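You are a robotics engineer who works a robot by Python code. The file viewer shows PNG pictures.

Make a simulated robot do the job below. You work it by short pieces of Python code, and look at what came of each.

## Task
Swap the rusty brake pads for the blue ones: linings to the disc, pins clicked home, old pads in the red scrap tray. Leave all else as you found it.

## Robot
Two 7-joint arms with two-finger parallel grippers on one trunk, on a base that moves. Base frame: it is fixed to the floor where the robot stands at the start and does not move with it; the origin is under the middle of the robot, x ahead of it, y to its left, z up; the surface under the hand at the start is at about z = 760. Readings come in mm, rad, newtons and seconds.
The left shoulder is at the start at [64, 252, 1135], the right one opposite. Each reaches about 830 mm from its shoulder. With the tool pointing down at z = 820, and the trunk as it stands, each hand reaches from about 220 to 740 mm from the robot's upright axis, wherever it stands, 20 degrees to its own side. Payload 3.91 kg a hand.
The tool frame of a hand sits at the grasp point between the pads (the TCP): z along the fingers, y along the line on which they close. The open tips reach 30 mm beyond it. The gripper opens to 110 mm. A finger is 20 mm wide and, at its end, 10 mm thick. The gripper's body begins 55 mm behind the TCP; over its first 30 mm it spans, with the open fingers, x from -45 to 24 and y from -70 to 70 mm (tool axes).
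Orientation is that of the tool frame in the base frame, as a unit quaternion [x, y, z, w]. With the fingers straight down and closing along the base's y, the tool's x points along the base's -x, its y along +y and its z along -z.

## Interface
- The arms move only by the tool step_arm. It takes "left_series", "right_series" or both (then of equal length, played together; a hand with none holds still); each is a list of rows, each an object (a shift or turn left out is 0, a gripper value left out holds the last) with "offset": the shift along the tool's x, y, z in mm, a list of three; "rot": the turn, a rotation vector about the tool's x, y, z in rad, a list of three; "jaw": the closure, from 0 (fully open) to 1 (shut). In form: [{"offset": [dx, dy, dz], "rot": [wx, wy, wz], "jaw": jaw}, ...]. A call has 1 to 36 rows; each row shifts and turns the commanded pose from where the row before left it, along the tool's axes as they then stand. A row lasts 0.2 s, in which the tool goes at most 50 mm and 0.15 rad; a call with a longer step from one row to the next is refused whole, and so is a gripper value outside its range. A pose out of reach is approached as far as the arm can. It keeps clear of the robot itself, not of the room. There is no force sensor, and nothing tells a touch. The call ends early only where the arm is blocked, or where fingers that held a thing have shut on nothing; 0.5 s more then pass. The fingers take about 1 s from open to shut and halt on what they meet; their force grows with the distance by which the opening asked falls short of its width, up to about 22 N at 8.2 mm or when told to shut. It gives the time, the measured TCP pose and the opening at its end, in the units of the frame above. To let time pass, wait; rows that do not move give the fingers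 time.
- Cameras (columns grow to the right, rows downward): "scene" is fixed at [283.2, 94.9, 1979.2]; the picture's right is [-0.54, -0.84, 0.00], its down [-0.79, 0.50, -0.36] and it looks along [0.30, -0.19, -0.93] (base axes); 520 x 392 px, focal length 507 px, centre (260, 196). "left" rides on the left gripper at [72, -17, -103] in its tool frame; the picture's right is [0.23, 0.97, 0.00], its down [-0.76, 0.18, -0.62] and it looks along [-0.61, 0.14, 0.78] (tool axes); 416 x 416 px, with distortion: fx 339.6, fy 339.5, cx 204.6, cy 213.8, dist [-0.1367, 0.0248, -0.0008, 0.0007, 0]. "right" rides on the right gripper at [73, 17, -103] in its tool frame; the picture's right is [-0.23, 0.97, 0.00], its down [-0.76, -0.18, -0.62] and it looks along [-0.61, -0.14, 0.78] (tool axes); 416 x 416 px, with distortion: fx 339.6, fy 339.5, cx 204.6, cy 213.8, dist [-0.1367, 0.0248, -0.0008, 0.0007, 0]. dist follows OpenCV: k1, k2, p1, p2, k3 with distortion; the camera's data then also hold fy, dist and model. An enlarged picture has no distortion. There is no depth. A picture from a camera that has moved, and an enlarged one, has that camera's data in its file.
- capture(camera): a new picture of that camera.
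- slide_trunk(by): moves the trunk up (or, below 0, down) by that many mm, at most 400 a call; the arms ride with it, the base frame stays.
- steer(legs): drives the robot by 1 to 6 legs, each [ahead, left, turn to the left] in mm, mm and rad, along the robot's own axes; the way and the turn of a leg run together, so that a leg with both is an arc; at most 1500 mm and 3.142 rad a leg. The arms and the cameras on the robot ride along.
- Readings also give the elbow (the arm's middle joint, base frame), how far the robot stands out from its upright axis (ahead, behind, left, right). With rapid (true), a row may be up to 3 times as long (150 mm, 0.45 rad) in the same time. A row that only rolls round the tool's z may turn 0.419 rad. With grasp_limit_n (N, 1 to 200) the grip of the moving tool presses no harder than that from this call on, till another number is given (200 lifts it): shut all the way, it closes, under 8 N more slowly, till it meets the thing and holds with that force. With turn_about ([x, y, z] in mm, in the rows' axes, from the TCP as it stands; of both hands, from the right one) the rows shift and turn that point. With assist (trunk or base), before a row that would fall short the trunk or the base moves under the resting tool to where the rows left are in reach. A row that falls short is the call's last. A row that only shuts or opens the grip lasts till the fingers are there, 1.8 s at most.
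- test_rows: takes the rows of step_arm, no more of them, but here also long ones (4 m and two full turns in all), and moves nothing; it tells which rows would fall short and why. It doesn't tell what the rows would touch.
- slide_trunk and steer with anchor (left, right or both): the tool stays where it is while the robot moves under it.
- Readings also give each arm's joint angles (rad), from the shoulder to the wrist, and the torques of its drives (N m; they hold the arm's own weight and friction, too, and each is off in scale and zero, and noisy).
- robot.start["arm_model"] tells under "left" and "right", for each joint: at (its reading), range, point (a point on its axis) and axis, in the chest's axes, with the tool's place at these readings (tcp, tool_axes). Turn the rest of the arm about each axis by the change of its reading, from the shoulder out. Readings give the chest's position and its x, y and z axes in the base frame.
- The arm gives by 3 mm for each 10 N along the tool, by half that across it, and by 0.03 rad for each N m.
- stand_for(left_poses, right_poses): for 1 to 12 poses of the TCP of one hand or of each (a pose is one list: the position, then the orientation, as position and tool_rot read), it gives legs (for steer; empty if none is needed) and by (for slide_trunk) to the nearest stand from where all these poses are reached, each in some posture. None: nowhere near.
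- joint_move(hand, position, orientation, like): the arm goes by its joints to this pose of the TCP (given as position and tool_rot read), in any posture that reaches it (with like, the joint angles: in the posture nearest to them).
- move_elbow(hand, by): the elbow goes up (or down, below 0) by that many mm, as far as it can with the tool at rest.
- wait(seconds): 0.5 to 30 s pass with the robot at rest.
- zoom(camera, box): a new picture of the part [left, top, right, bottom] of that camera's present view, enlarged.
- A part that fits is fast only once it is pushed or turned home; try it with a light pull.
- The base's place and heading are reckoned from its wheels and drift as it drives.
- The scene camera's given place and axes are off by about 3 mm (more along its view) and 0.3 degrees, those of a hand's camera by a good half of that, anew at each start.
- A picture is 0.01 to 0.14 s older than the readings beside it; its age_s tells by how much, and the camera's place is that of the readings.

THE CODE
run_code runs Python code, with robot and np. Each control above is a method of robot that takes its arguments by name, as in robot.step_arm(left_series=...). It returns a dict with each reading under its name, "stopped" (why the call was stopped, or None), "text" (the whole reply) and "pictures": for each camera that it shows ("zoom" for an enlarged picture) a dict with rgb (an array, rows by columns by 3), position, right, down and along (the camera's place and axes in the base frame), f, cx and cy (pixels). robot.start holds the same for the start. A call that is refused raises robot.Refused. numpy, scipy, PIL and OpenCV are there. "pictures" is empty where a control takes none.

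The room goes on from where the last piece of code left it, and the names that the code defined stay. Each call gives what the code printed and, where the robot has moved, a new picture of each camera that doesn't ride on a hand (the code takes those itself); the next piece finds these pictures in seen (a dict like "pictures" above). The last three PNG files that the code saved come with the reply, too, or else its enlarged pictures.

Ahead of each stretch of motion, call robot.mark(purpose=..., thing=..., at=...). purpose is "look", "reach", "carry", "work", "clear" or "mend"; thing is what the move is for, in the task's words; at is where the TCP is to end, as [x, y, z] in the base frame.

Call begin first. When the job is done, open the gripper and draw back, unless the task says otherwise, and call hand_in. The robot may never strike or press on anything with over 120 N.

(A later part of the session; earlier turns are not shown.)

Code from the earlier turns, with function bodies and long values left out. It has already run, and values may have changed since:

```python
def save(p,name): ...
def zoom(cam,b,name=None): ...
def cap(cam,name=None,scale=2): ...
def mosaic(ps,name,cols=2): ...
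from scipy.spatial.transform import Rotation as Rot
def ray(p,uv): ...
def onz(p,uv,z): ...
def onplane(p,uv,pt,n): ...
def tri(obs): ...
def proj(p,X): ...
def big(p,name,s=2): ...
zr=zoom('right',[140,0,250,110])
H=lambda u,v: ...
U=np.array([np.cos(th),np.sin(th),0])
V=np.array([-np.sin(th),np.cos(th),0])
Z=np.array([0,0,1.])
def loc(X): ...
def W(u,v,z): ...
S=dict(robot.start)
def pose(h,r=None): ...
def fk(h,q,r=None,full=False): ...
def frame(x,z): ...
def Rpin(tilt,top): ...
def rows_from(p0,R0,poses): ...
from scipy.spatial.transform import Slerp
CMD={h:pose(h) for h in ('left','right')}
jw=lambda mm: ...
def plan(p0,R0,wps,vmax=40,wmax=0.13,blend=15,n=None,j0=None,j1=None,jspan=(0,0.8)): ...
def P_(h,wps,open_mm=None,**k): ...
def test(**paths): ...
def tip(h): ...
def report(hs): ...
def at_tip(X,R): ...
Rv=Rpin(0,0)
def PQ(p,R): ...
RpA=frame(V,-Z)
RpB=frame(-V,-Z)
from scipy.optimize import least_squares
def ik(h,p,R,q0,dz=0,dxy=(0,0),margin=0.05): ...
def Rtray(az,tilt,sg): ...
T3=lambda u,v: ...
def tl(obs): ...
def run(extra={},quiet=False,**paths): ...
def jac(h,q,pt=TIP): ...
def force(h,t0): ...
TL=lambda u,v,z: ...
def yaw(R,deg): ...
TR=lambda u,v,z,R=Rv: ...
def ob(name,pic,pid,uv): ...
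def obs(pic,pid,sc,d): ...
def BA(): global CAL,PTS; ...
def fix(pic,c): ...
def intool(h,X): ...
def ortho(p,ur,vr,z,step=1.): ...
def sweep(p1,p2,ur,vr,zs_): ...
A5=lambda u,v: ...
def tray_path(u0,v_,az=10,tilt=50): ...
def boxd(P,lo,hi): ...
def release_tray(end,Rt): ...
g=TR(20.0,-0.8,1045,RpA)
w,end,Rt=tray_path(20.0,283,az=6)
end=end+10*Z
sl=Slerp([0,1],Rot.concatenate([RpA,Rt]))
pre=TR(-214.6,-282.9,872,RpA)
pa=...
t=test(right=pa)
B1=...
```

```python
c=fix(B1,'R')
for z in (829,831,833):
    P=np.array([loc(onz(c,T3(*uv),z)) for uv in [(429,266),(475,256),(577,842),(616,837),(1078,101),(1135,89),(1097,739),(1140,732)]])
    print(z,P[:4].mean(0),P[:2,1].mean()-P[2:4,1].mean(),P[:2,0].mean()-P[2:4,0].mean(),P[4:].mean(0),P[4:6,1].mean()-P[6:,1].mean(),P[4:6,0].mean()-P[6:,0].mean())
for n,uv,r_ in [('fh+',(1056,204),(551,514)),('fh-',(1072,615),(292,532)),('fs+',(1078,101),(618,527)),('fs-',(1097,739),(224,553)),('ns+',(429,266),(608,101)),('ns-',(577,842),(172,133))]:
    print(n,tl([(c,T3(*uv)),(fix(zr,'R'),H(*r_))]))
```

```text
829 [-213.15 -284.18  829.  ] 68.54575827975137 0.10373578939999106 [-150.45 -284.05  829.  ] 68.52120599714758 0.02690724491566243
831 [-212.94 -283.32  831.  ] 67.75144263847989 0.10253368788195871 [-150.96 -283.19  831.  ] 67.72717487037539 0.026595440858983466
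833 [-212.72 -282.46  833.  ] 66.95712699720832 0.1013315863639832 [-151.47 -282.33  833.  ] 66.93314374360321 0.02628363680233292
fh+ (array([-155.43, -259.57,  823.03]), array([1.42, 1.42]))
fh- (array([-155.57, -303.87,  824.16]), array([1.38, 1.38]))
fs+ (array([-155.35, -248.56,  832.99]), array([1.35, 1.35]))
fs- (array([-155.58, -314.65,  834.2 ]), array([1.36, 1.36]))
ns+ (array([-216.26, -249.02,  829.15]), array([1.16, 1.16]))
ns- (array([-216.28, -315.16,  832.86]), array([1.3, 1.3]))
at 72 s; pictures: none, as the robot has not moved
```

```python
g=TR(-213.6,-282.6,841,RpA)
r=run(right=P_('right',[(*g,14)])+[(*g,1.0)])
B2=zoom('right',[100,20,340,260]);big(B2,'B2.png',2)
hov=TR(-20.5,-0.6,1124,RpA)
pa=P_('right',[(*TR(-213.6,-282.6,870,RpA),12),(*TR(-213.6,-282.6,965,RpA),35),TR(-90,-110,1150,RpA),(*TR(-20.5,-0.6,1150,RpA),30),(*hov,12)],blend=40)
t=test(right=pa);print(t)
print(np.array([loc(e[0]+e[1].apply([0,0,100])) for e in pa]))
if 'every row' in t and 3<S['right_opening']<7:
    robot.mark(purpose='carry',thing='first blue pad',at=TR(-20.5,-0.6,1045,RpA)[0].tolist())
    r=run(right=pa)
    B3=zoom('right',[100,0,320,220]);big(B3,'B3.png',3)
    sB=zoom('scene',[252,122,342,190]);big(sB,'s9.png')
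```

```text
right tcp [ 369.8 -451.2  869.1] tip loc [-213.68 -284.12  840.1 ] err uvz [ 0.01 -1.59 -0.9 ] rot err deg [0.18 0.15 0.16] open 5.0 q [1.178, 1.546, -0.934, 2.094, 1.442, -1.384, 2.292]
t 74.2 chest [47.4, 0.1, 1143.9] base [-0.9, -2.6, 0.001]
every row is in reach
[[-213.6  -282.6   773.93]
 [-213.6  -282.6   781.78]
 [-213.6  -282.6   798.  ]
 [-213.6  -282.6   817.52]
 [-213.6  -282.6   851.89]
 [-210.35 -278.06  885.88]
 [-199.74 -263.25  914.25]
 [-183.   -239.87  939.8 ]
 [-165.76 -215.79  965.61]
 [-148.52 -191.71  991.41]
 [-131.28 -167.64 1017.22]
 [-114.03 -143.56 1043.03]
 [ -98.06 -121.   1064.72]
 [ -81.73  -96.68 1076.37]
 [ -64.63  -70.07 1079.  ]
 [ -48.83  -45.2  1079.  ]
 [ -33.04  -20.33 1079.  ]
 [ -22.85   -4.3  1076.71]
 [ -20.5    -0.6  1064.78]
 [ -20.5    -0.6  1056.93]
 [ -20.5    -0.6  1053.  ]]
right tcp [ 607.6 -204.8 1152.3] tip loc [ -20.5    -1.38 1123.3 ] err uvz [ 0.04 -0.82 -0.7 ] rot err deg [0.09 0.07 0.16] open 5.0 q [2.449, 0.422, -1.653, 1.052, 1.857, -1.827, 2.391]
t 78.8 chest [47.4, 0.2, 1143.6] base [-0.9, -2.6, 0.001]
at 79 s; pictures: scene, B2.png, B3.png, s9.png
```

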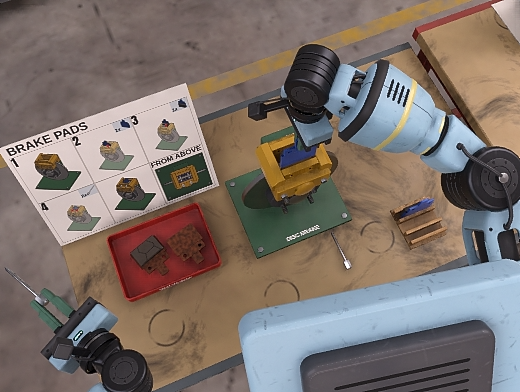

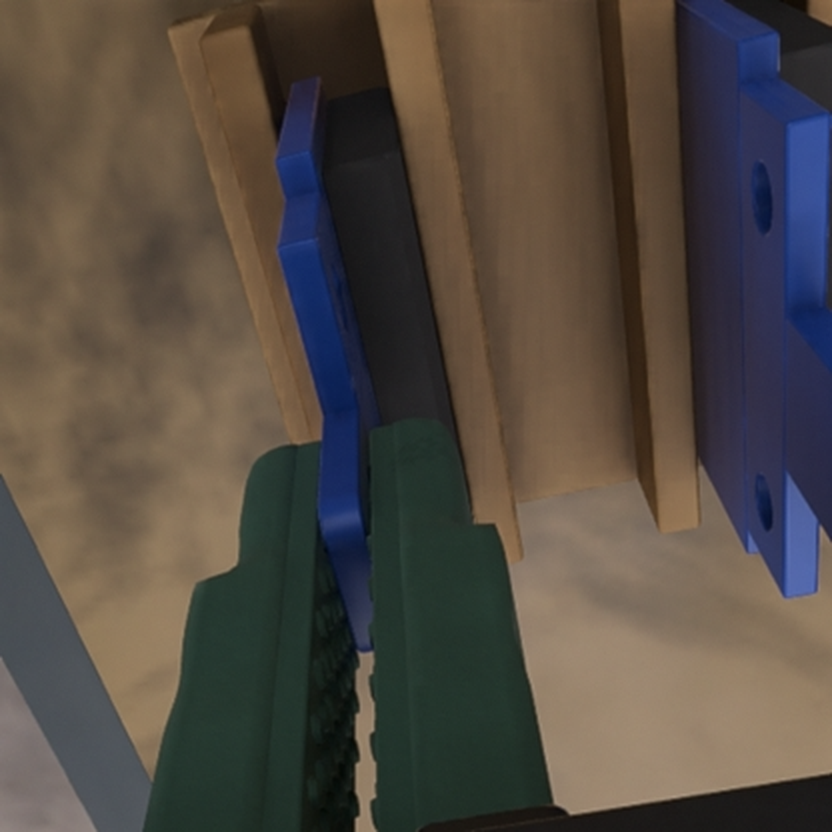

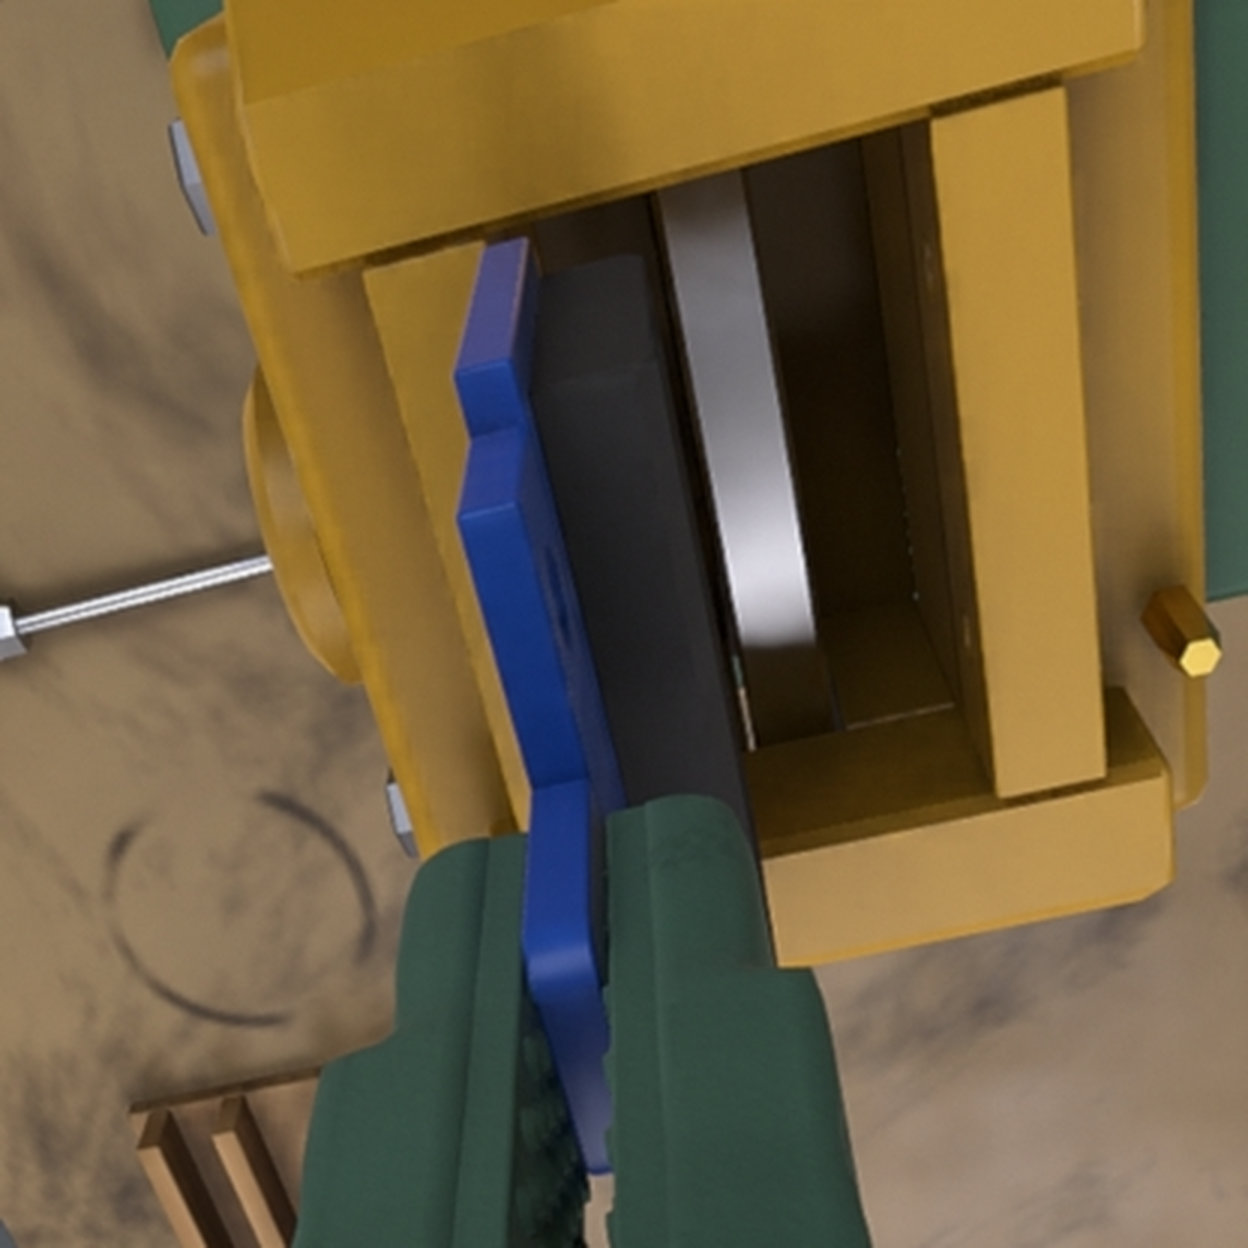

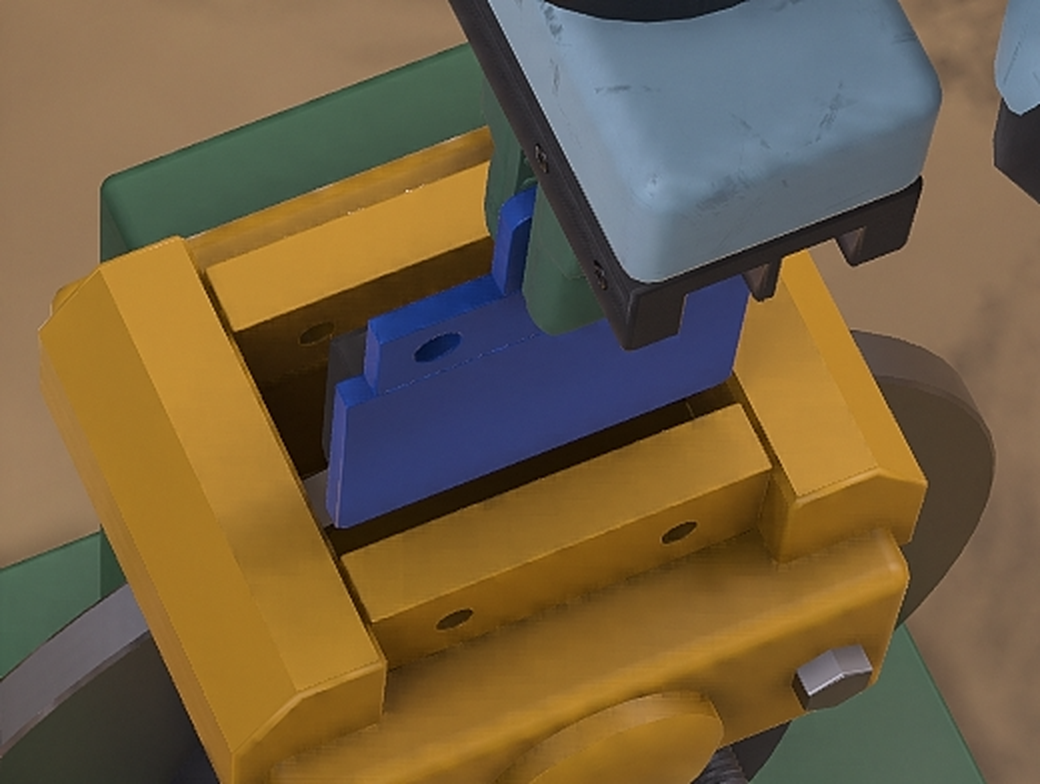

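```python
M={}
for n,u in [('nwf',-37.4),('nwb',-23.85),('fwf',23.85),('fwb',37.4)]:
    M[n+'+']=W(u,37.5,1041);M[n+'-']=W(u,-39.5,1041)
M['hL']=W(-37.4,21,1027.5);M['hR']=W(-37.4,-23,1027.5)
def regc(pic,cam,sc,d):
    c=fix(pic,cam)
    def f(x):
        q=fix(c,x);return np.r_[np.concatenate([(proj(q,M[n])[0]-np.array(uv)/sc)/0.7 for n,uv in d.items()]),x/[1,1,1,2,2,2]]
    s=least_squares(f,np.zeros(6));print('reg',s.x,'rms',np.sqrt(np.mean(s.fun[:-6]**2)));return s.x
def reg(pic,cam,sc,d): return fix(fix(pic,cam),regc(pic,cam,sc,d))
SX=regc(sB,'S',2,{'fwb+':(206,268),'fwb-':(597,122),'fwf-':(627,181),'fwf+':(236,331),'nwb+':(341,556),'nwb-':(739,404),'nwf-':(772,467),'nwf+':(371,623),'hL':(455,619),'hR':(679,532)})
fs=lambda p:fix(fix(p,'S'),SX)
c=reg(B3,'R',3,{'nwf+':(363,272),'fwf+':(931,121),'fwb+':(1064,87),'fwf-':(999,798),'fwb-':(1105,776)})
for n,r_,s_ in [('bot back',(486,245),(339,529)),('bot front',(527,236),(328,508)),('ear back',(455,374),(346,407)),('ear front',(511,360),(335,383)),('sh back',(458,518),(377,345)),('sh front',(516,504),(367,320)),('tab root',(530,791),(504,296))]:
    print(n,tl([(c,T3(*r_)),(fs(sB),H(*s_))]))
for z in (1050,1053,1056): print([loc(onz(fs(sB),H(*uv),z)) for uv in [(339,529),(731,378)]])
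```

```text
reg [ 0.06  0.06 -0.38 -0.07 -0.08 -0.78] rms 0.575703523906127
reg [-1.48 -0.11  0.01  0.28 -0.97 -1.09] rms 0.2761101350917527
bot back (array([ -22.76,   38.32, 1051.1 ]), array([0.34, 0.34]))
bot front (array([ -18.46,   38.37, 1051.35]), array([0.17, 0.17]))
ear back (array([ -22.8 ,   38.67, 1101.22]), array([0.18, 0.18]))
ear front (array([ -18.15,   38.68, 1101.44]), array([0.15, 0.15]))
sh back (array([ -22.79,   33.78, 1121.08]), array([0.45, 0.45]))
sh front (array([ -18.33,   33.8 , 1121.73]), array([0.28, 0.28]))
tab root (array([ -22.94,   11.6 , 1121.58]), array([0.05, 0.05]))
[array([ -22.34,   37.73, 1050.  ]), array([ -22.26,  -37.55, 1050.  ])]
[array([ -23.53,   38.38, 1053.  ]), array([ -23.45,  -36.66, 1053.  ])]
[array([ -24.72,   39.03, 1056.  ]), array([ -24.64,  -35.77, 1056.  ])]
at 79 s; pictures: none, as the robot has not moved
```

```python
r=run(right=[TR(-20.4,-1.5,1122,RpA),TR(-20.4,-2.3,1119,RpA),TR(-20.4,-2.3,1117,RpA)])
tq=np.array(S['right_joint torques'])
B4=zoom('right',[100,0,320,220]);big(B4,'B3.png',3)
sB=zoom('scene',[252,122,342,190]);big(sB,'s9.png')
```

```text
right tcp [ 606.7 -206.9 1146.9] tip loc [ -21.04   -3.6  1117.9 ] err uvz [-0.59 -1.34  0.9 ] rot err deg [ 0.09  0.07 -0.01] open 5.0 q [2.438, 0.433, -1.653, 1.066, 1.852, -1.817, 2.395]
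t 79.7 chest [47.4, 0.2, 1143.6] base [-0.9, -2.6, 0.001]
at 80 s; pictures: scene, B3.png, s9.png
```

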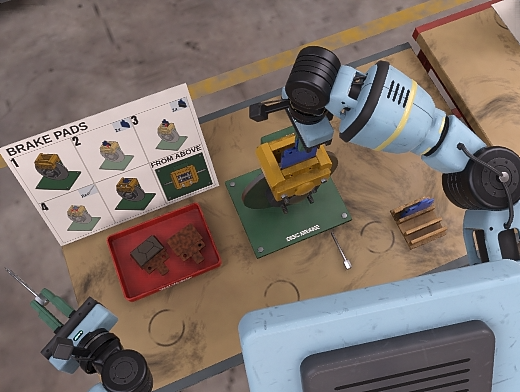

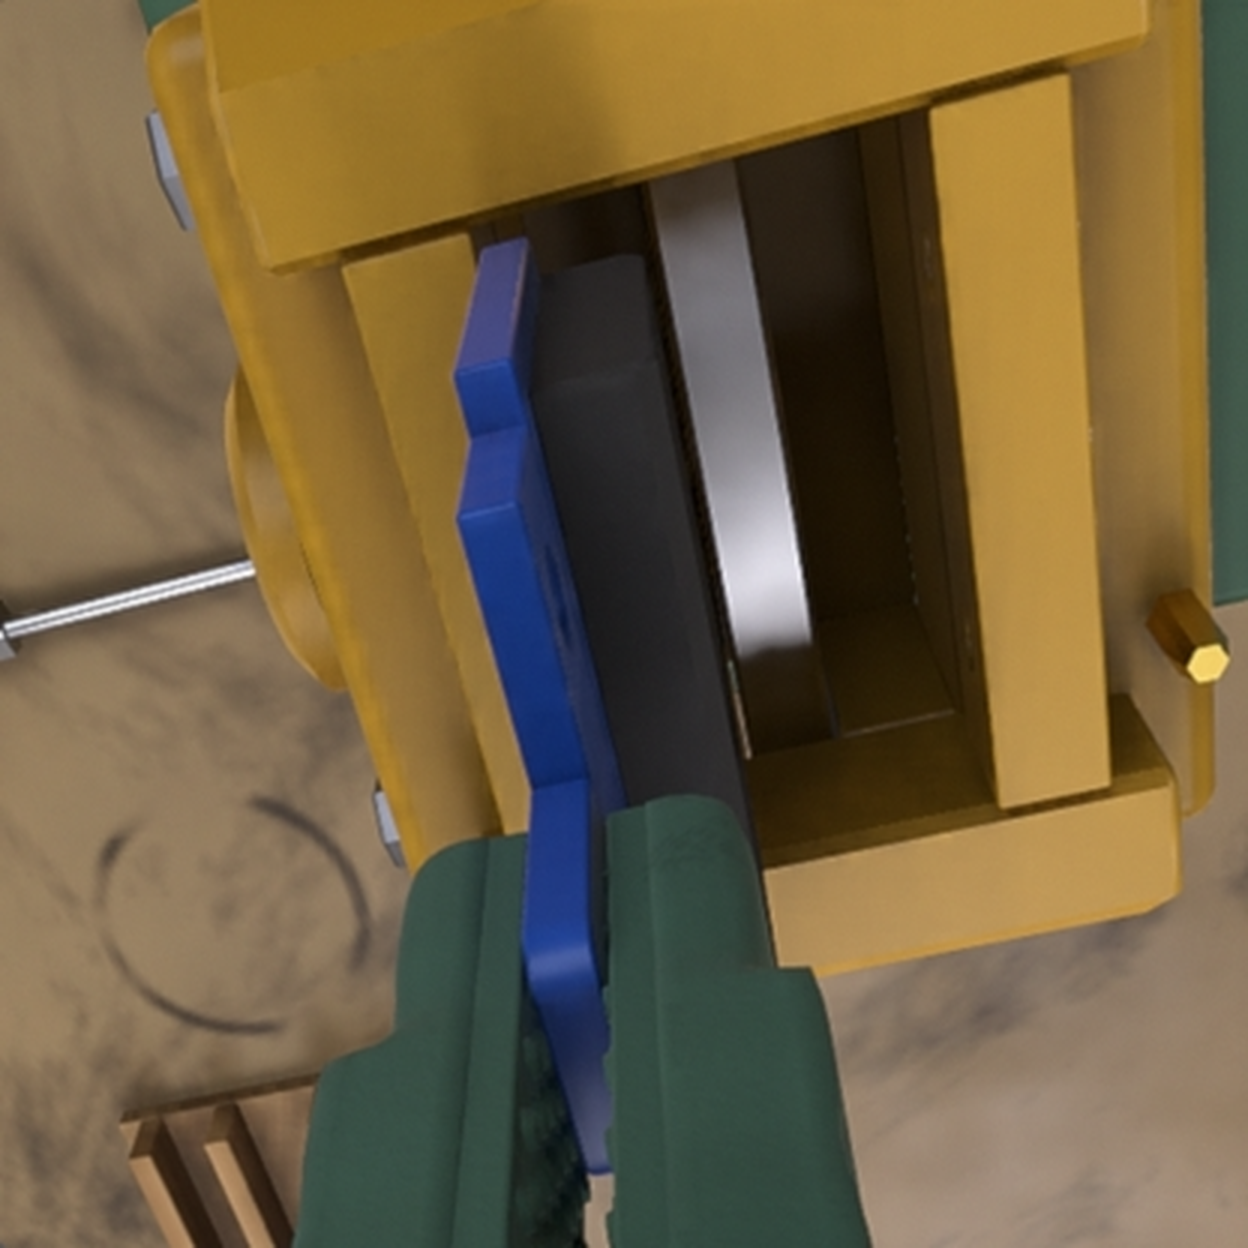

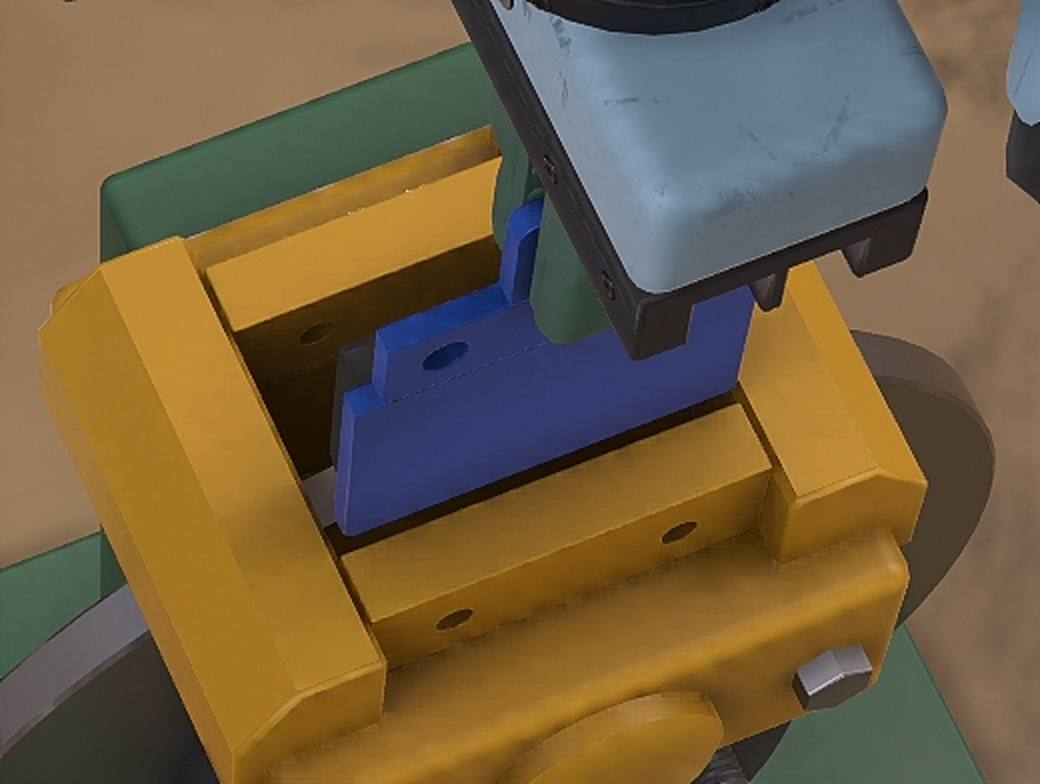

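```python
c=reg(B4,'R',3,{'nwf+':(342,266),'nwb+':(470,232),'fwf+':(931,109),'fwb+':(1069,73),'fwf-':(1001,809),'fwb-':(1110,786)})
Q=[]
for n,r_,s_ in [('bot back',(484,247),(346,537)),('ear back',(455,374),(354,416)),('sh back',(458,518),(386,353))]:
    X,e=tl([(c,T3(*r_)),(fs(sB),H(*s_))]);print(n,X,e);Q.append(X)
dv=float(np.clip(36.55-(Q[0][1]+Q[1][1])/2,-1,1));du=float(np.clip(-22.8-Q[0][0],-.7,.7));print(du,dv)
un,vn=-20.4+du,-2.3+dv
r=run(right=P_('right',[(*TR(un,vn,1114,RpA),3),(*TR(un,vn,1102,RpA),4)]))
F=force('right',tq);print(F)
if abs(tip('right')[2]-1102)<2:
    r=run(right=P_('right',[(*TR(un,vn,1062,RpA),6)]))
    print(force('right',tq))
B5=zoom('right',[100,0,320,220]);big(B5,'B3.png',2)
sB=zoom('scene',[252,122,342,190]);big(sB,'s9.png')
```

```text
reg [-2.   -0.11 -0.48  0.41 -1.17 -1.21] rms 0.38968767355127903
bot back [ -22.22   36.3  1044.99] [0.16 0.16]
ear back [ -22.05   36.49 1094.6 ] [0.29 0.29]
sh back [ -21.99   31.52 1114.78] [0.44 0.44]
-0.5828904857680186 0.15589045819565683
right tcp [ 606.8 -206.1 1131.8] tip loc [ -21.07   -2.8  1102.8 ] err uvz [-0.05 -0.69  0.8 ] rot err deg [ 0.09  0.07 -0.01] open 5.0 q [2.416, 0.45, -1.655, 1.107, 1.841, -1.792, 2.412]
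t 81.4 chest [47.3, 0.2, 1143.6] base [-0.9, -2.6, 0.001]
(array([ 0.61,  0.5 , -0.85]), array([ 0.02, -0.11, -0.07, -0.15,  0.02, -0.11, -0.06]))
right tcp [ 607.6 -205.8 1090.7] tip loc [ -20.34   -2.37 1061.7 ] err uvz [ 0.69 -0.26 -0.3 ] rot err deg [ 0.09  0.07 -0.01] open 5.0 q [2.377, 0.483, -1.695, 1.187, 1.834, -1.71, 2.442]
t 83.5 chest [46.6, -0.3, 1142.1] base [-0.9, -2.6, 0.001]
(array([ 0.26, -0.34, -0.05]), array([-0.27,  0.24,  0.49, -0.02,  0.06,  0.02,  0.02]))
at 84 s; pictures: scene, B3.png, s9.png
```

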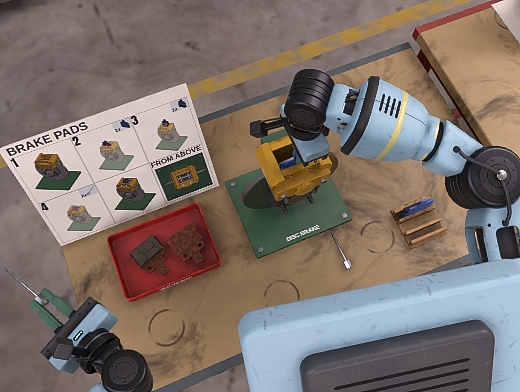

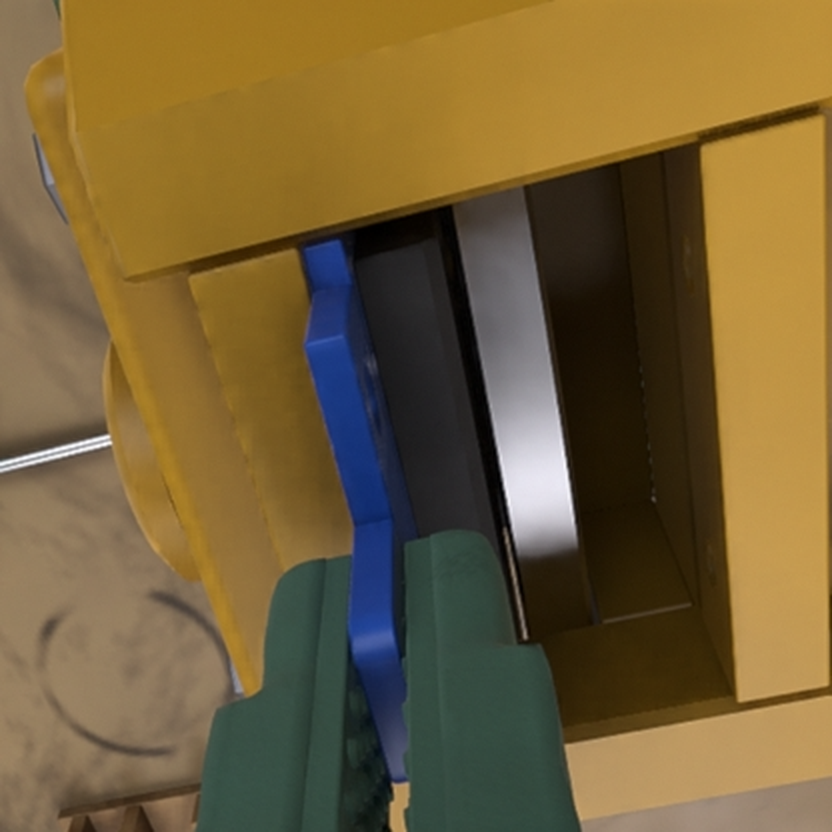

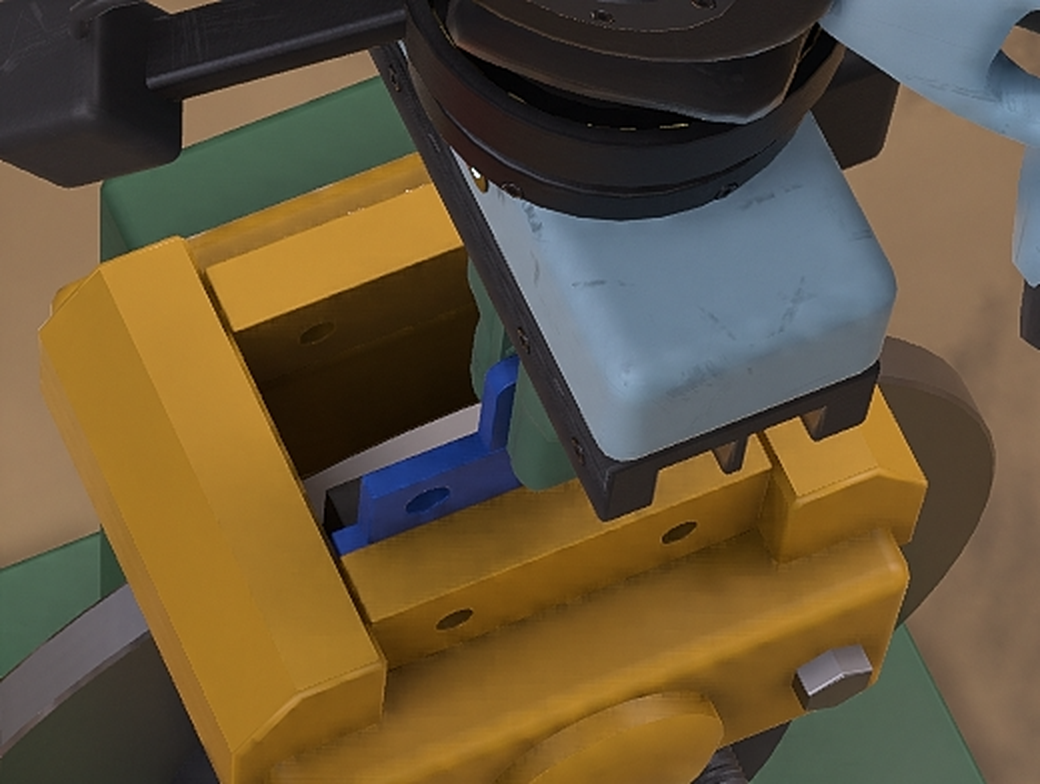

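```python
hv=loc(onplane(fs(sB),H(428,500),W(-22.6,0,0),U));print(hv)
c=reg(B5,'R',2,{'nwf+':(188,275),'nwb+':(297,247),'fwf+':(701,145),'fwb+':(825,113),'fwf-':(738,703),'fwb-':(831,686)})
print(tl([(c,H(305,345)),(fs(sB),H(371,497))]))
seat=TR(un,vn,1041.2,RpA)
r=run(right=P_('right',[(*seat,5)]));print(force('right',tq))
robot.mark(purpose='clear',thing='first blue pad',at=TR(un,vn,1078,RpA)[0].tolist())
r=run(right=[(*seat,jw(24))]+P_('right',[(*TR(un,vn,1078,RpA),18)]))
B6=zoom('right',[100,20,340,260]);big(B6,'B3.png',3)
sB=zoom('scene',[252,122,342,190]);big(sB,'s9.png')
```

```text
[ -22.6    20.81 1048.37]
reg [-1.86  0.26  0.53  0.69 -1.32 -1.28] rms 0.5379127376649087
(array([ -23.03,   32.21, 1060.47]), array([0.27, 0.27]))
right tcp [ 606.9 -207.  1070.9] tip loc [ -20.79   -3.62 1041.9 ] err uvz [ 0.2  -1.56  0.7 ] rot err deg [ 0.16 -0.01 -0.01] open 5.0 q [2.346, 0.499, -1.698, 1.218, 1.815, -1.679, 2.456]
t 85.2 chest [46.1, -0.1, 1142.2] base [-0.9, -2.6, 0.001]
(array([ 0.11,  1.66, -4.65]), array([-0.35, -0.06,  0.55, -0.39, -0.07, -0.41, -0.11]))
right tcp [ 608.2 -205.1 1108.1] tip loc [ -19.82   -1.53 1079.1 ] err uvz [1.17 0.53 1.1 ] rot err deg [ 0.16 -0.01 -0.01] open 23.9 q [2.388, 0.473, -1.667, 1.159, 1.831, -1.749, 2.433]
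t 87.1 chest [46.4, -0.1, 1142.1] base [-0.9, -2.6, 0.001]
at 87 s; pictures: scene, B3.png, s9.png
```

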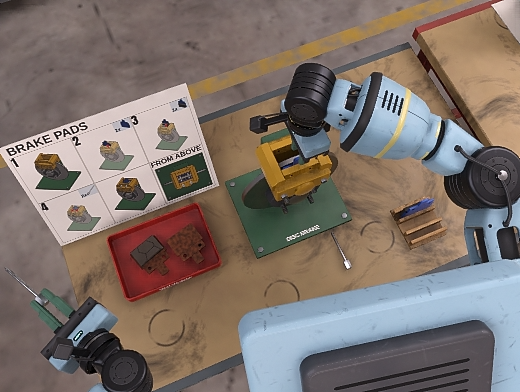

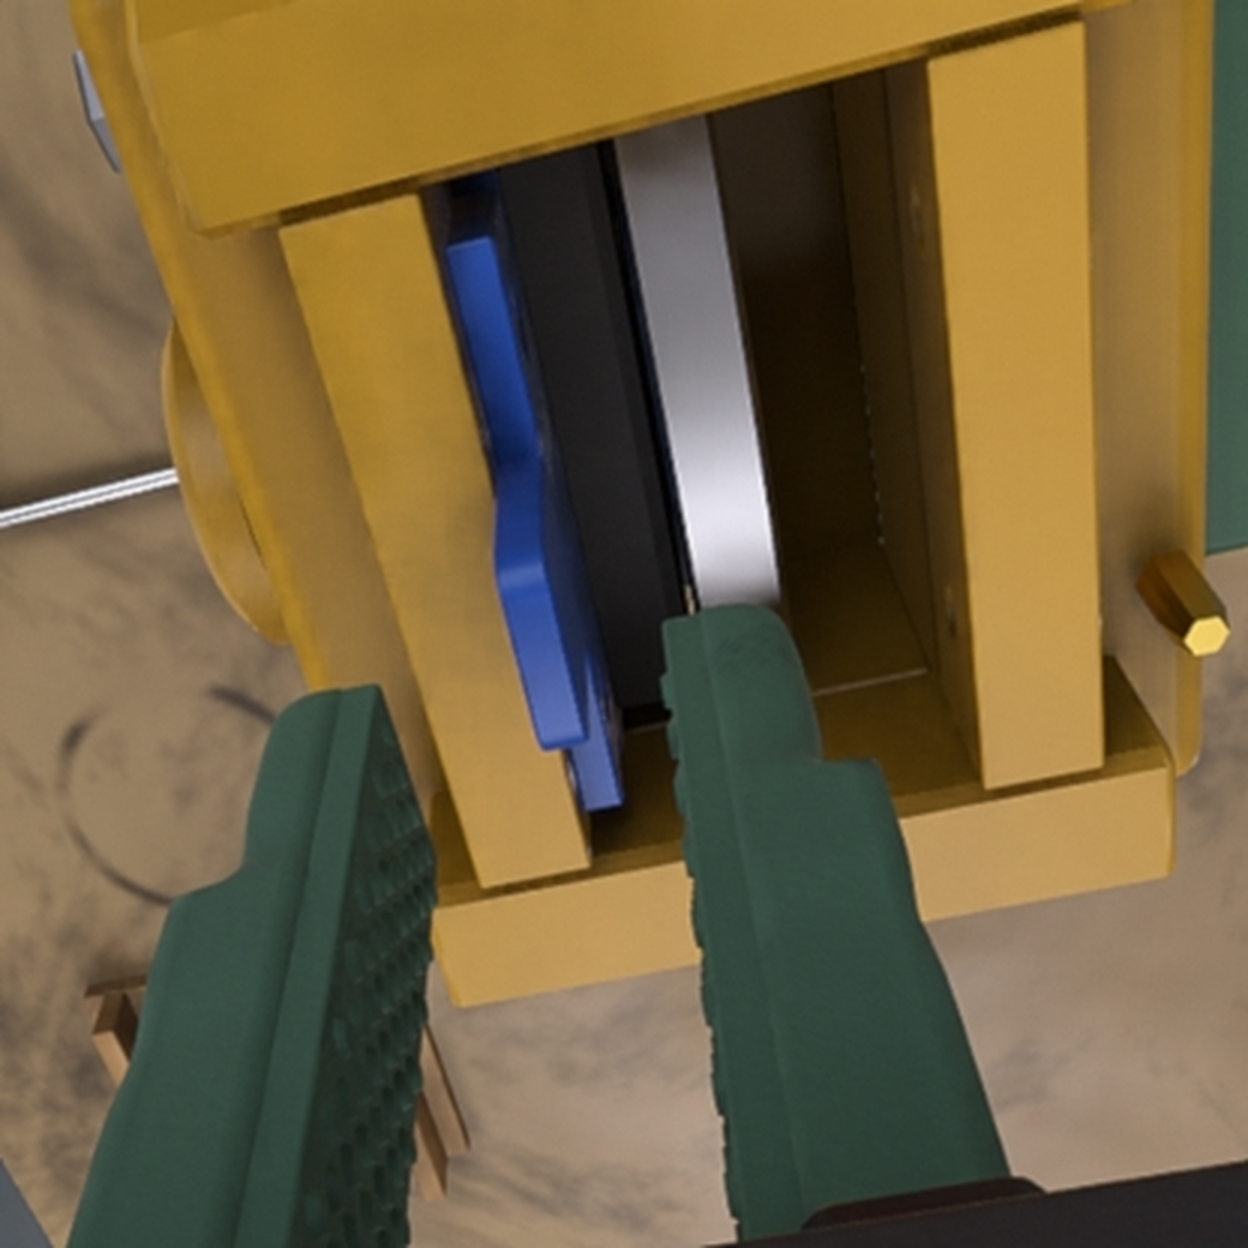

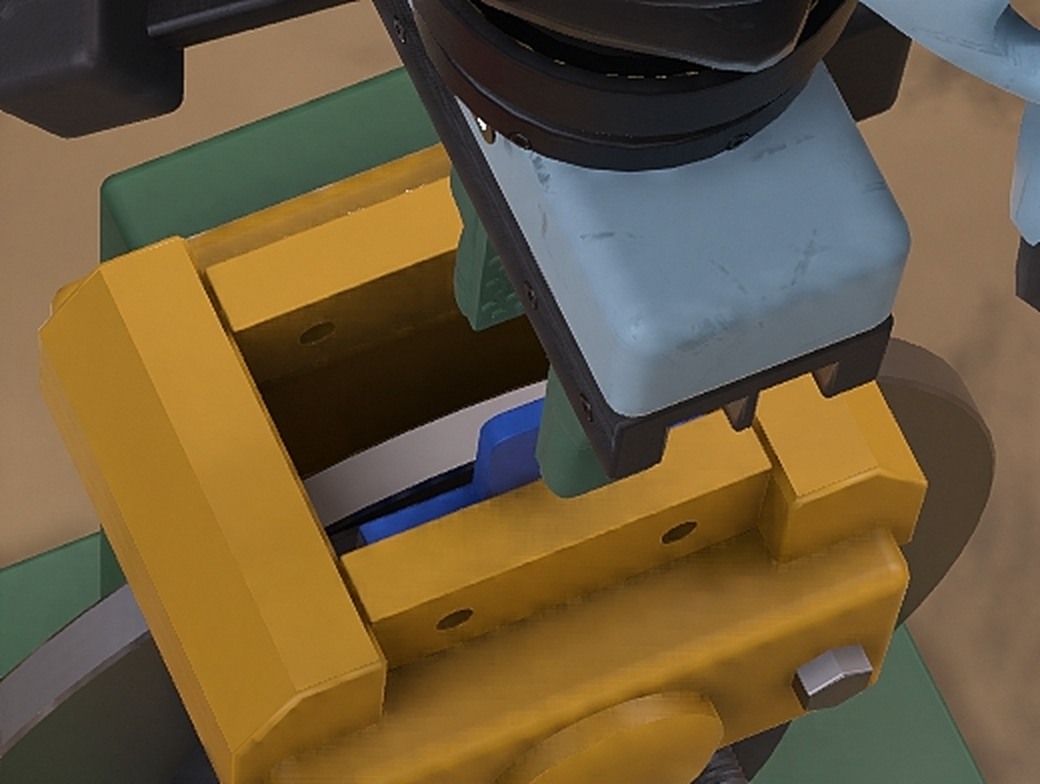

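```python
c=reg(B6,'R',3,{'nwf+':(279,232),'nwb+':(417,193),'fwf+':(928,63),'fwb+':(1083,22),'fwf-':(985,790),'fwb-':(1103,767),'nwf-':(482,888),'nwb-':(591,867)})
print(tl([(c,T3(493,236)),(fs(sB),H(359,526))]),loc(onz(c,T3(623,805),1037.5)),loc(onz(c,T3(493,236),1037.5)))
RA=lambda deg:yaw(RpA,deg)
print((RA(90).inv()*Rv).magnitude(),(RA(180).inv()*RpB).magnitude())
pre=TR(-152.5,-282.4,874,RpB)
pa=P_('right',[(*TR(-30,-25,1092,RA(10)),20),TR(-110,-150,1070,RA(80)),TR(-152.5,-282.4,905,RA(178)),(*pre,18)],blend=40,wmax=0.145)
t=test(right=pa);print(t,len(pa))
if 'every row' in t:
    robot.mark(purpose='reach',thing='second blue pad',at=TR(-152.5,-282.4,843,RpB)[0].tolist())
    r=run(right=pa)
    B7=zoom('right',[100,20,340,260]);big(B7,'B1.png',3)
    sB=zoom('scene',[252,122,342,190]);big(sB,'s9.png')
```

```text
reg [-1.4  -0.2  -0.65  1.   -1.04 -0.3 ] rms 0.49737527712606244
(array([ -18.03,   31.49, 1037.05]), array([0.04, 0.04])) [ -18.46  -34.03 1037.5 ] [ -17.99   31.64 1037.5 ]
1.6653345369377348e-16 0.0
every row is in reach 26
right tcp [ 430.7 -460.4  903. ] tip loc [-151.93 -282.97  874.  ] err uvz [ 0.49 -0.65  0.  ] rot err deg [ 0.15 -0.18 -0.17] open 23.9 q [2.075, 1.412, -1.731, 1.892, 1.536, -1.445, -0.918]
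t 92.7 chest [47.0, -0.3, 1143.1] base [-0.9, -2.6, 0.001]
at 93 s; pictures: scene, B1.png, s9.png
```

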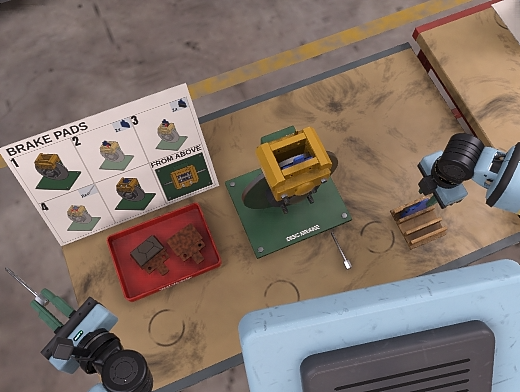

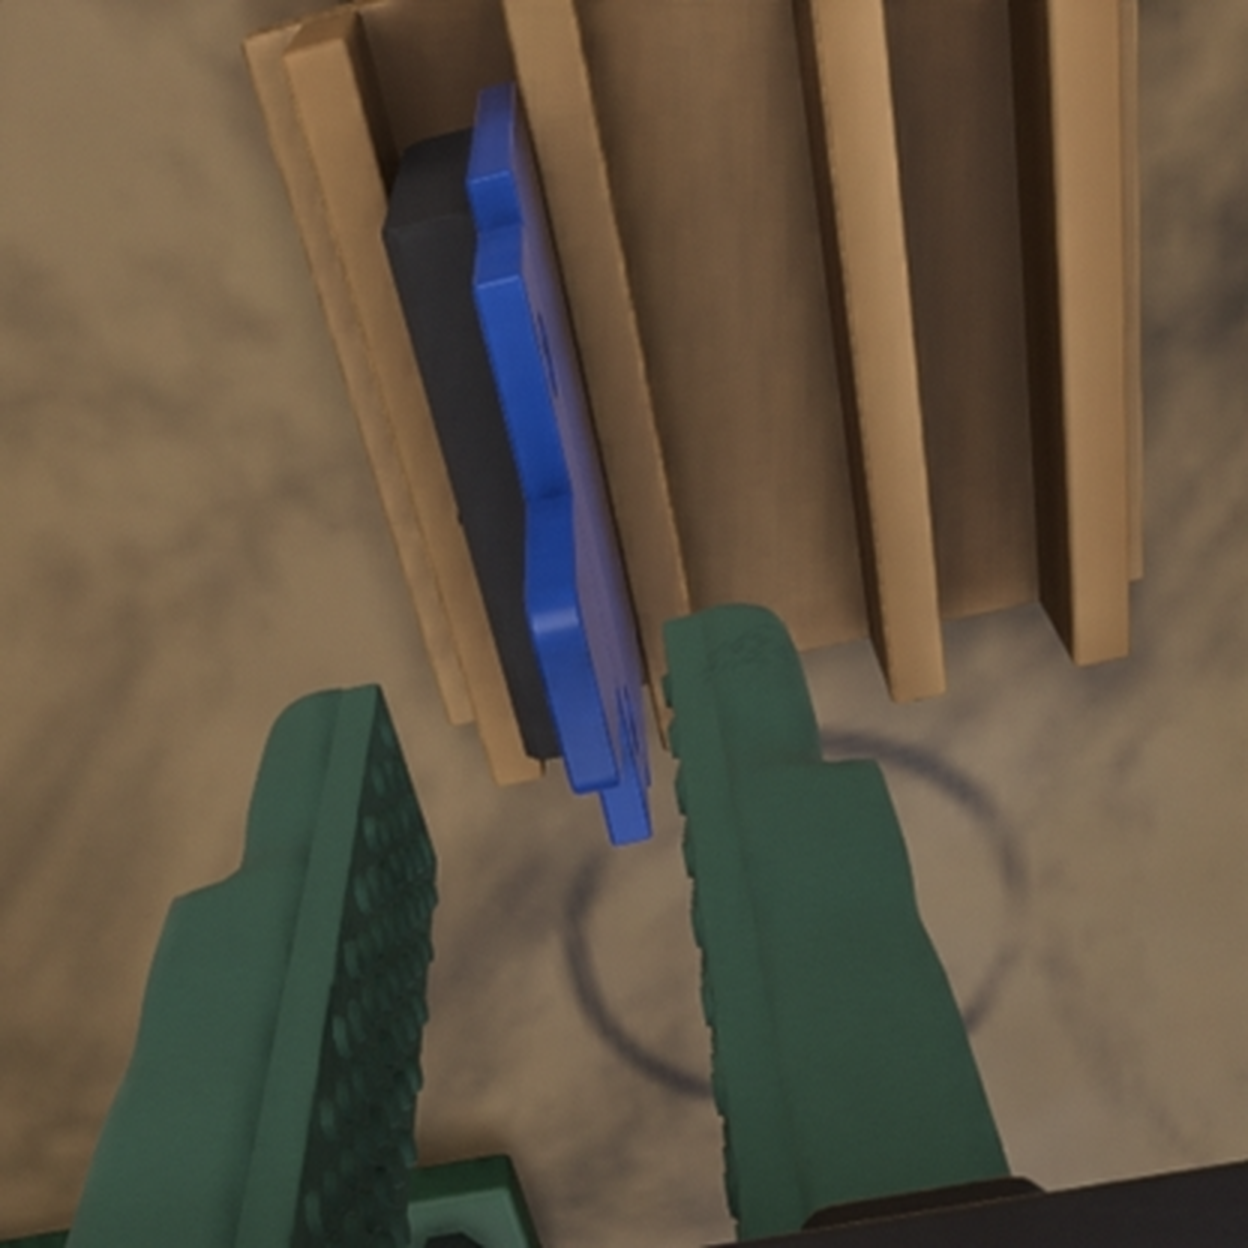

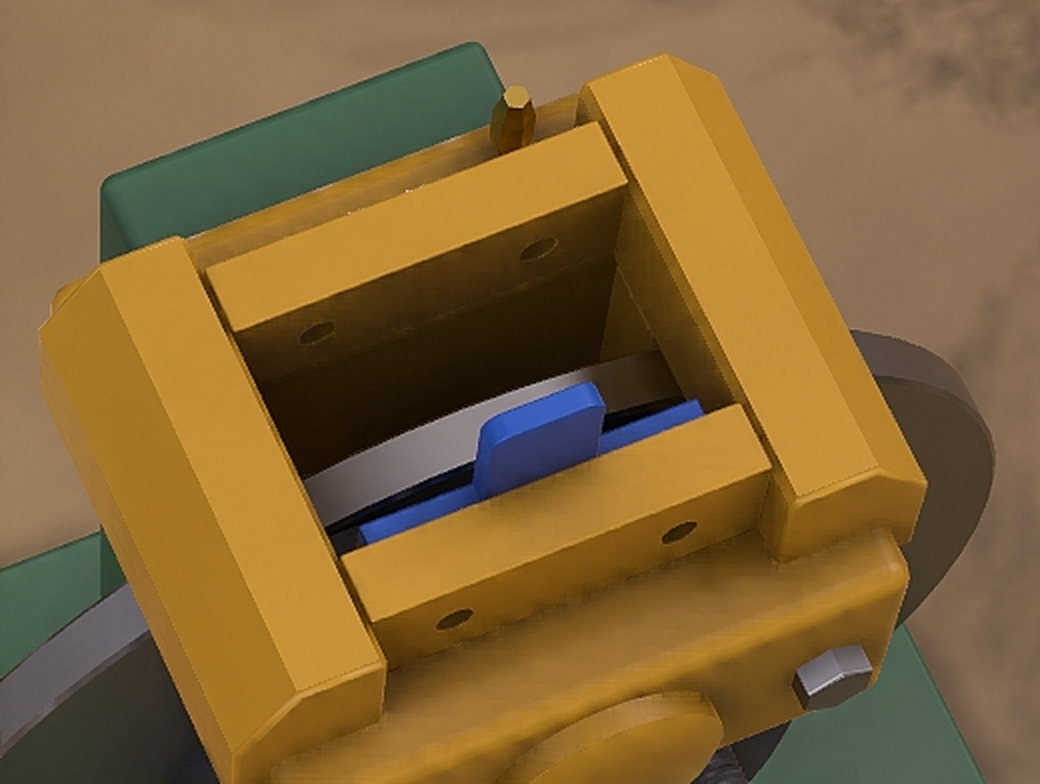

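```python
RX=np.array([-1.3,-0.05,-0.15,0.6,-1.1,-1.0])
fr=lambda p:fix(fix(p,'R'),RX)
for z in (834,836.5):
    P=np.array([loc(onz(fr(B7),T3(*uv),z)) for uv in [(477,285),(522,275),(612,846),(652,839)]]);print(P.mean(0),P[:2].mean(0)-P[2:].mean(0))
    P2=np.array([loc(onz(fr(B1),T3(*uv),z)) for uv in [(1078,101),(1135,89),(1097,739),(1140,732)]]);print(P2.mean(0))
ug,vg=((P.mean(0)+P2.mean(0))/2)[:2];print(ug,vg)
assert abs(ug+153.5)<2 and abs(vg+282)<2
g=TR(ug-0.2,vg,843,RpB)
r=run(right=P_('right',[(*g,14)])+[(*g,1.0)])
B2=zoom('right',[100,20,340,260]);big(B2,'B2.png',2)
hov=TR(20,-0.8,1124,RpA)
pa=P_('right',[(*TR(ug-0.2,vg,872,RpB),12),(*TR(ug-0.2,vg,900,RpB),25),TR(-135,-245,1010,RA(125)),TR(-30,-110,1158,RA(45)),(*TR(20,-0.8,1158,RpA),30),(*hov,12)],blend=40,wmax=0.145)
t=test(right=pa);print(t)
print(np.array([loc(e[0]+e[1].apply([0,0,104])) for e in pa]))
if 'every row' in t and 3<S['right_opening']<7:
    robot.mark(purpose='carry',thing='second blue pad',at=TR(20,-0.8,1043,RpA)[0].tolist())
    r=run(right=pa)
    B3=zoom('right',[100,0,320,220]);big(B3,'B3.png',3)
    sB=zoom('scene',[252,112,342,180]);big(sB,'s9.png')
```

```text
[-152.34 -282.14  834.  ] [ -0.31 -66.72   0.  ]
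[-153.18 -281.29  834.  ]
[-152.56 -283.26  836.5 ] [ -0.3  -65.75   0.  ]
[-153.82 -280.22  836.5 ]
-153.1866973611854 -281.73917394588204
right tcp [ 429.4 -459.   872.7] tip loc [-153.66 -281.78  843.7 ] err uvz [-0.14 -0.15  0.7 ] rot err deg [0.26 0.22 0.24] open 4.6 q [2.009, 1.396, -1.752, 1.876, 1.504, -1.368, -0.92]
t 94.4 chest [46.8, -0.3, 1143.2] base [-0.9, -2.6, 0.001]
every row is in reach
[[-153.39 -281.74  771.87]
 [-153.39 -281.74  779.6 ]
 [-153.39 -281.74  794.08]
 [-153.39 -281.74  809.76]
 [-152.43 -279.83  829.09]
 [-149.78 -274.54  846.55]
 [-147.1  -269.18  862.62]
 [-144.41 -263.81  878.68]
 [-141.73 -258.45  894.74]
 [-138.23 -252.    912.2 ]
 [-133.23 -244.09  928.72]
 [-126.75 -234.82  943.88]
 [-118.81 -224.2   957.7 ]
 [-108.71 -211.2   972.06]
 [ -98.17 -197.64  986.92]
 [ -87.63 -184.09 1001.77]
 [ -77.08 -170.54 1016.63]
 [ -66.54 -156.98 1031.49]
 [ -56.   -143.43 1046.35]
 [ -45.56 -129.91 1060.91]
 [ -35.56 -115.24 1072.18]
 [ -25.84  -98.66 1079.47]
 [ -16.42  -80.19 1082.78]
 [  -7.39  -60.62 1083.  ]
 [   1.53  -41.13 1083.  ]
 [  10.46  -21.64 1083.  ]
 [  16.73   -7.94 1081.25]
 [  19.6    -1.67 1073.1 ]
 [  20.     -0.8  1060.6 ]
 [  20.     -0.8  1052.87]
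 [  20.     -0.8  1049.  ]]
right tcp [ 648.7 -211.9 1156. ] tip loc [  21.29   -1.57 1127.  ] err uvz [ 1.25 -0.73  3.  ] rot err deg [-0.09 -0.07  0.24] open 4.5 q [2.433, 0.271, -1.705, 0.705, 1.838, -1.836, 2.182]
t 100.9 chest [47.3, -0.5, 1143.0] base [-0.9, -2.6, 0.001]
at 101 s; pictures: scene, B2.png, B3.png, s9.png
```

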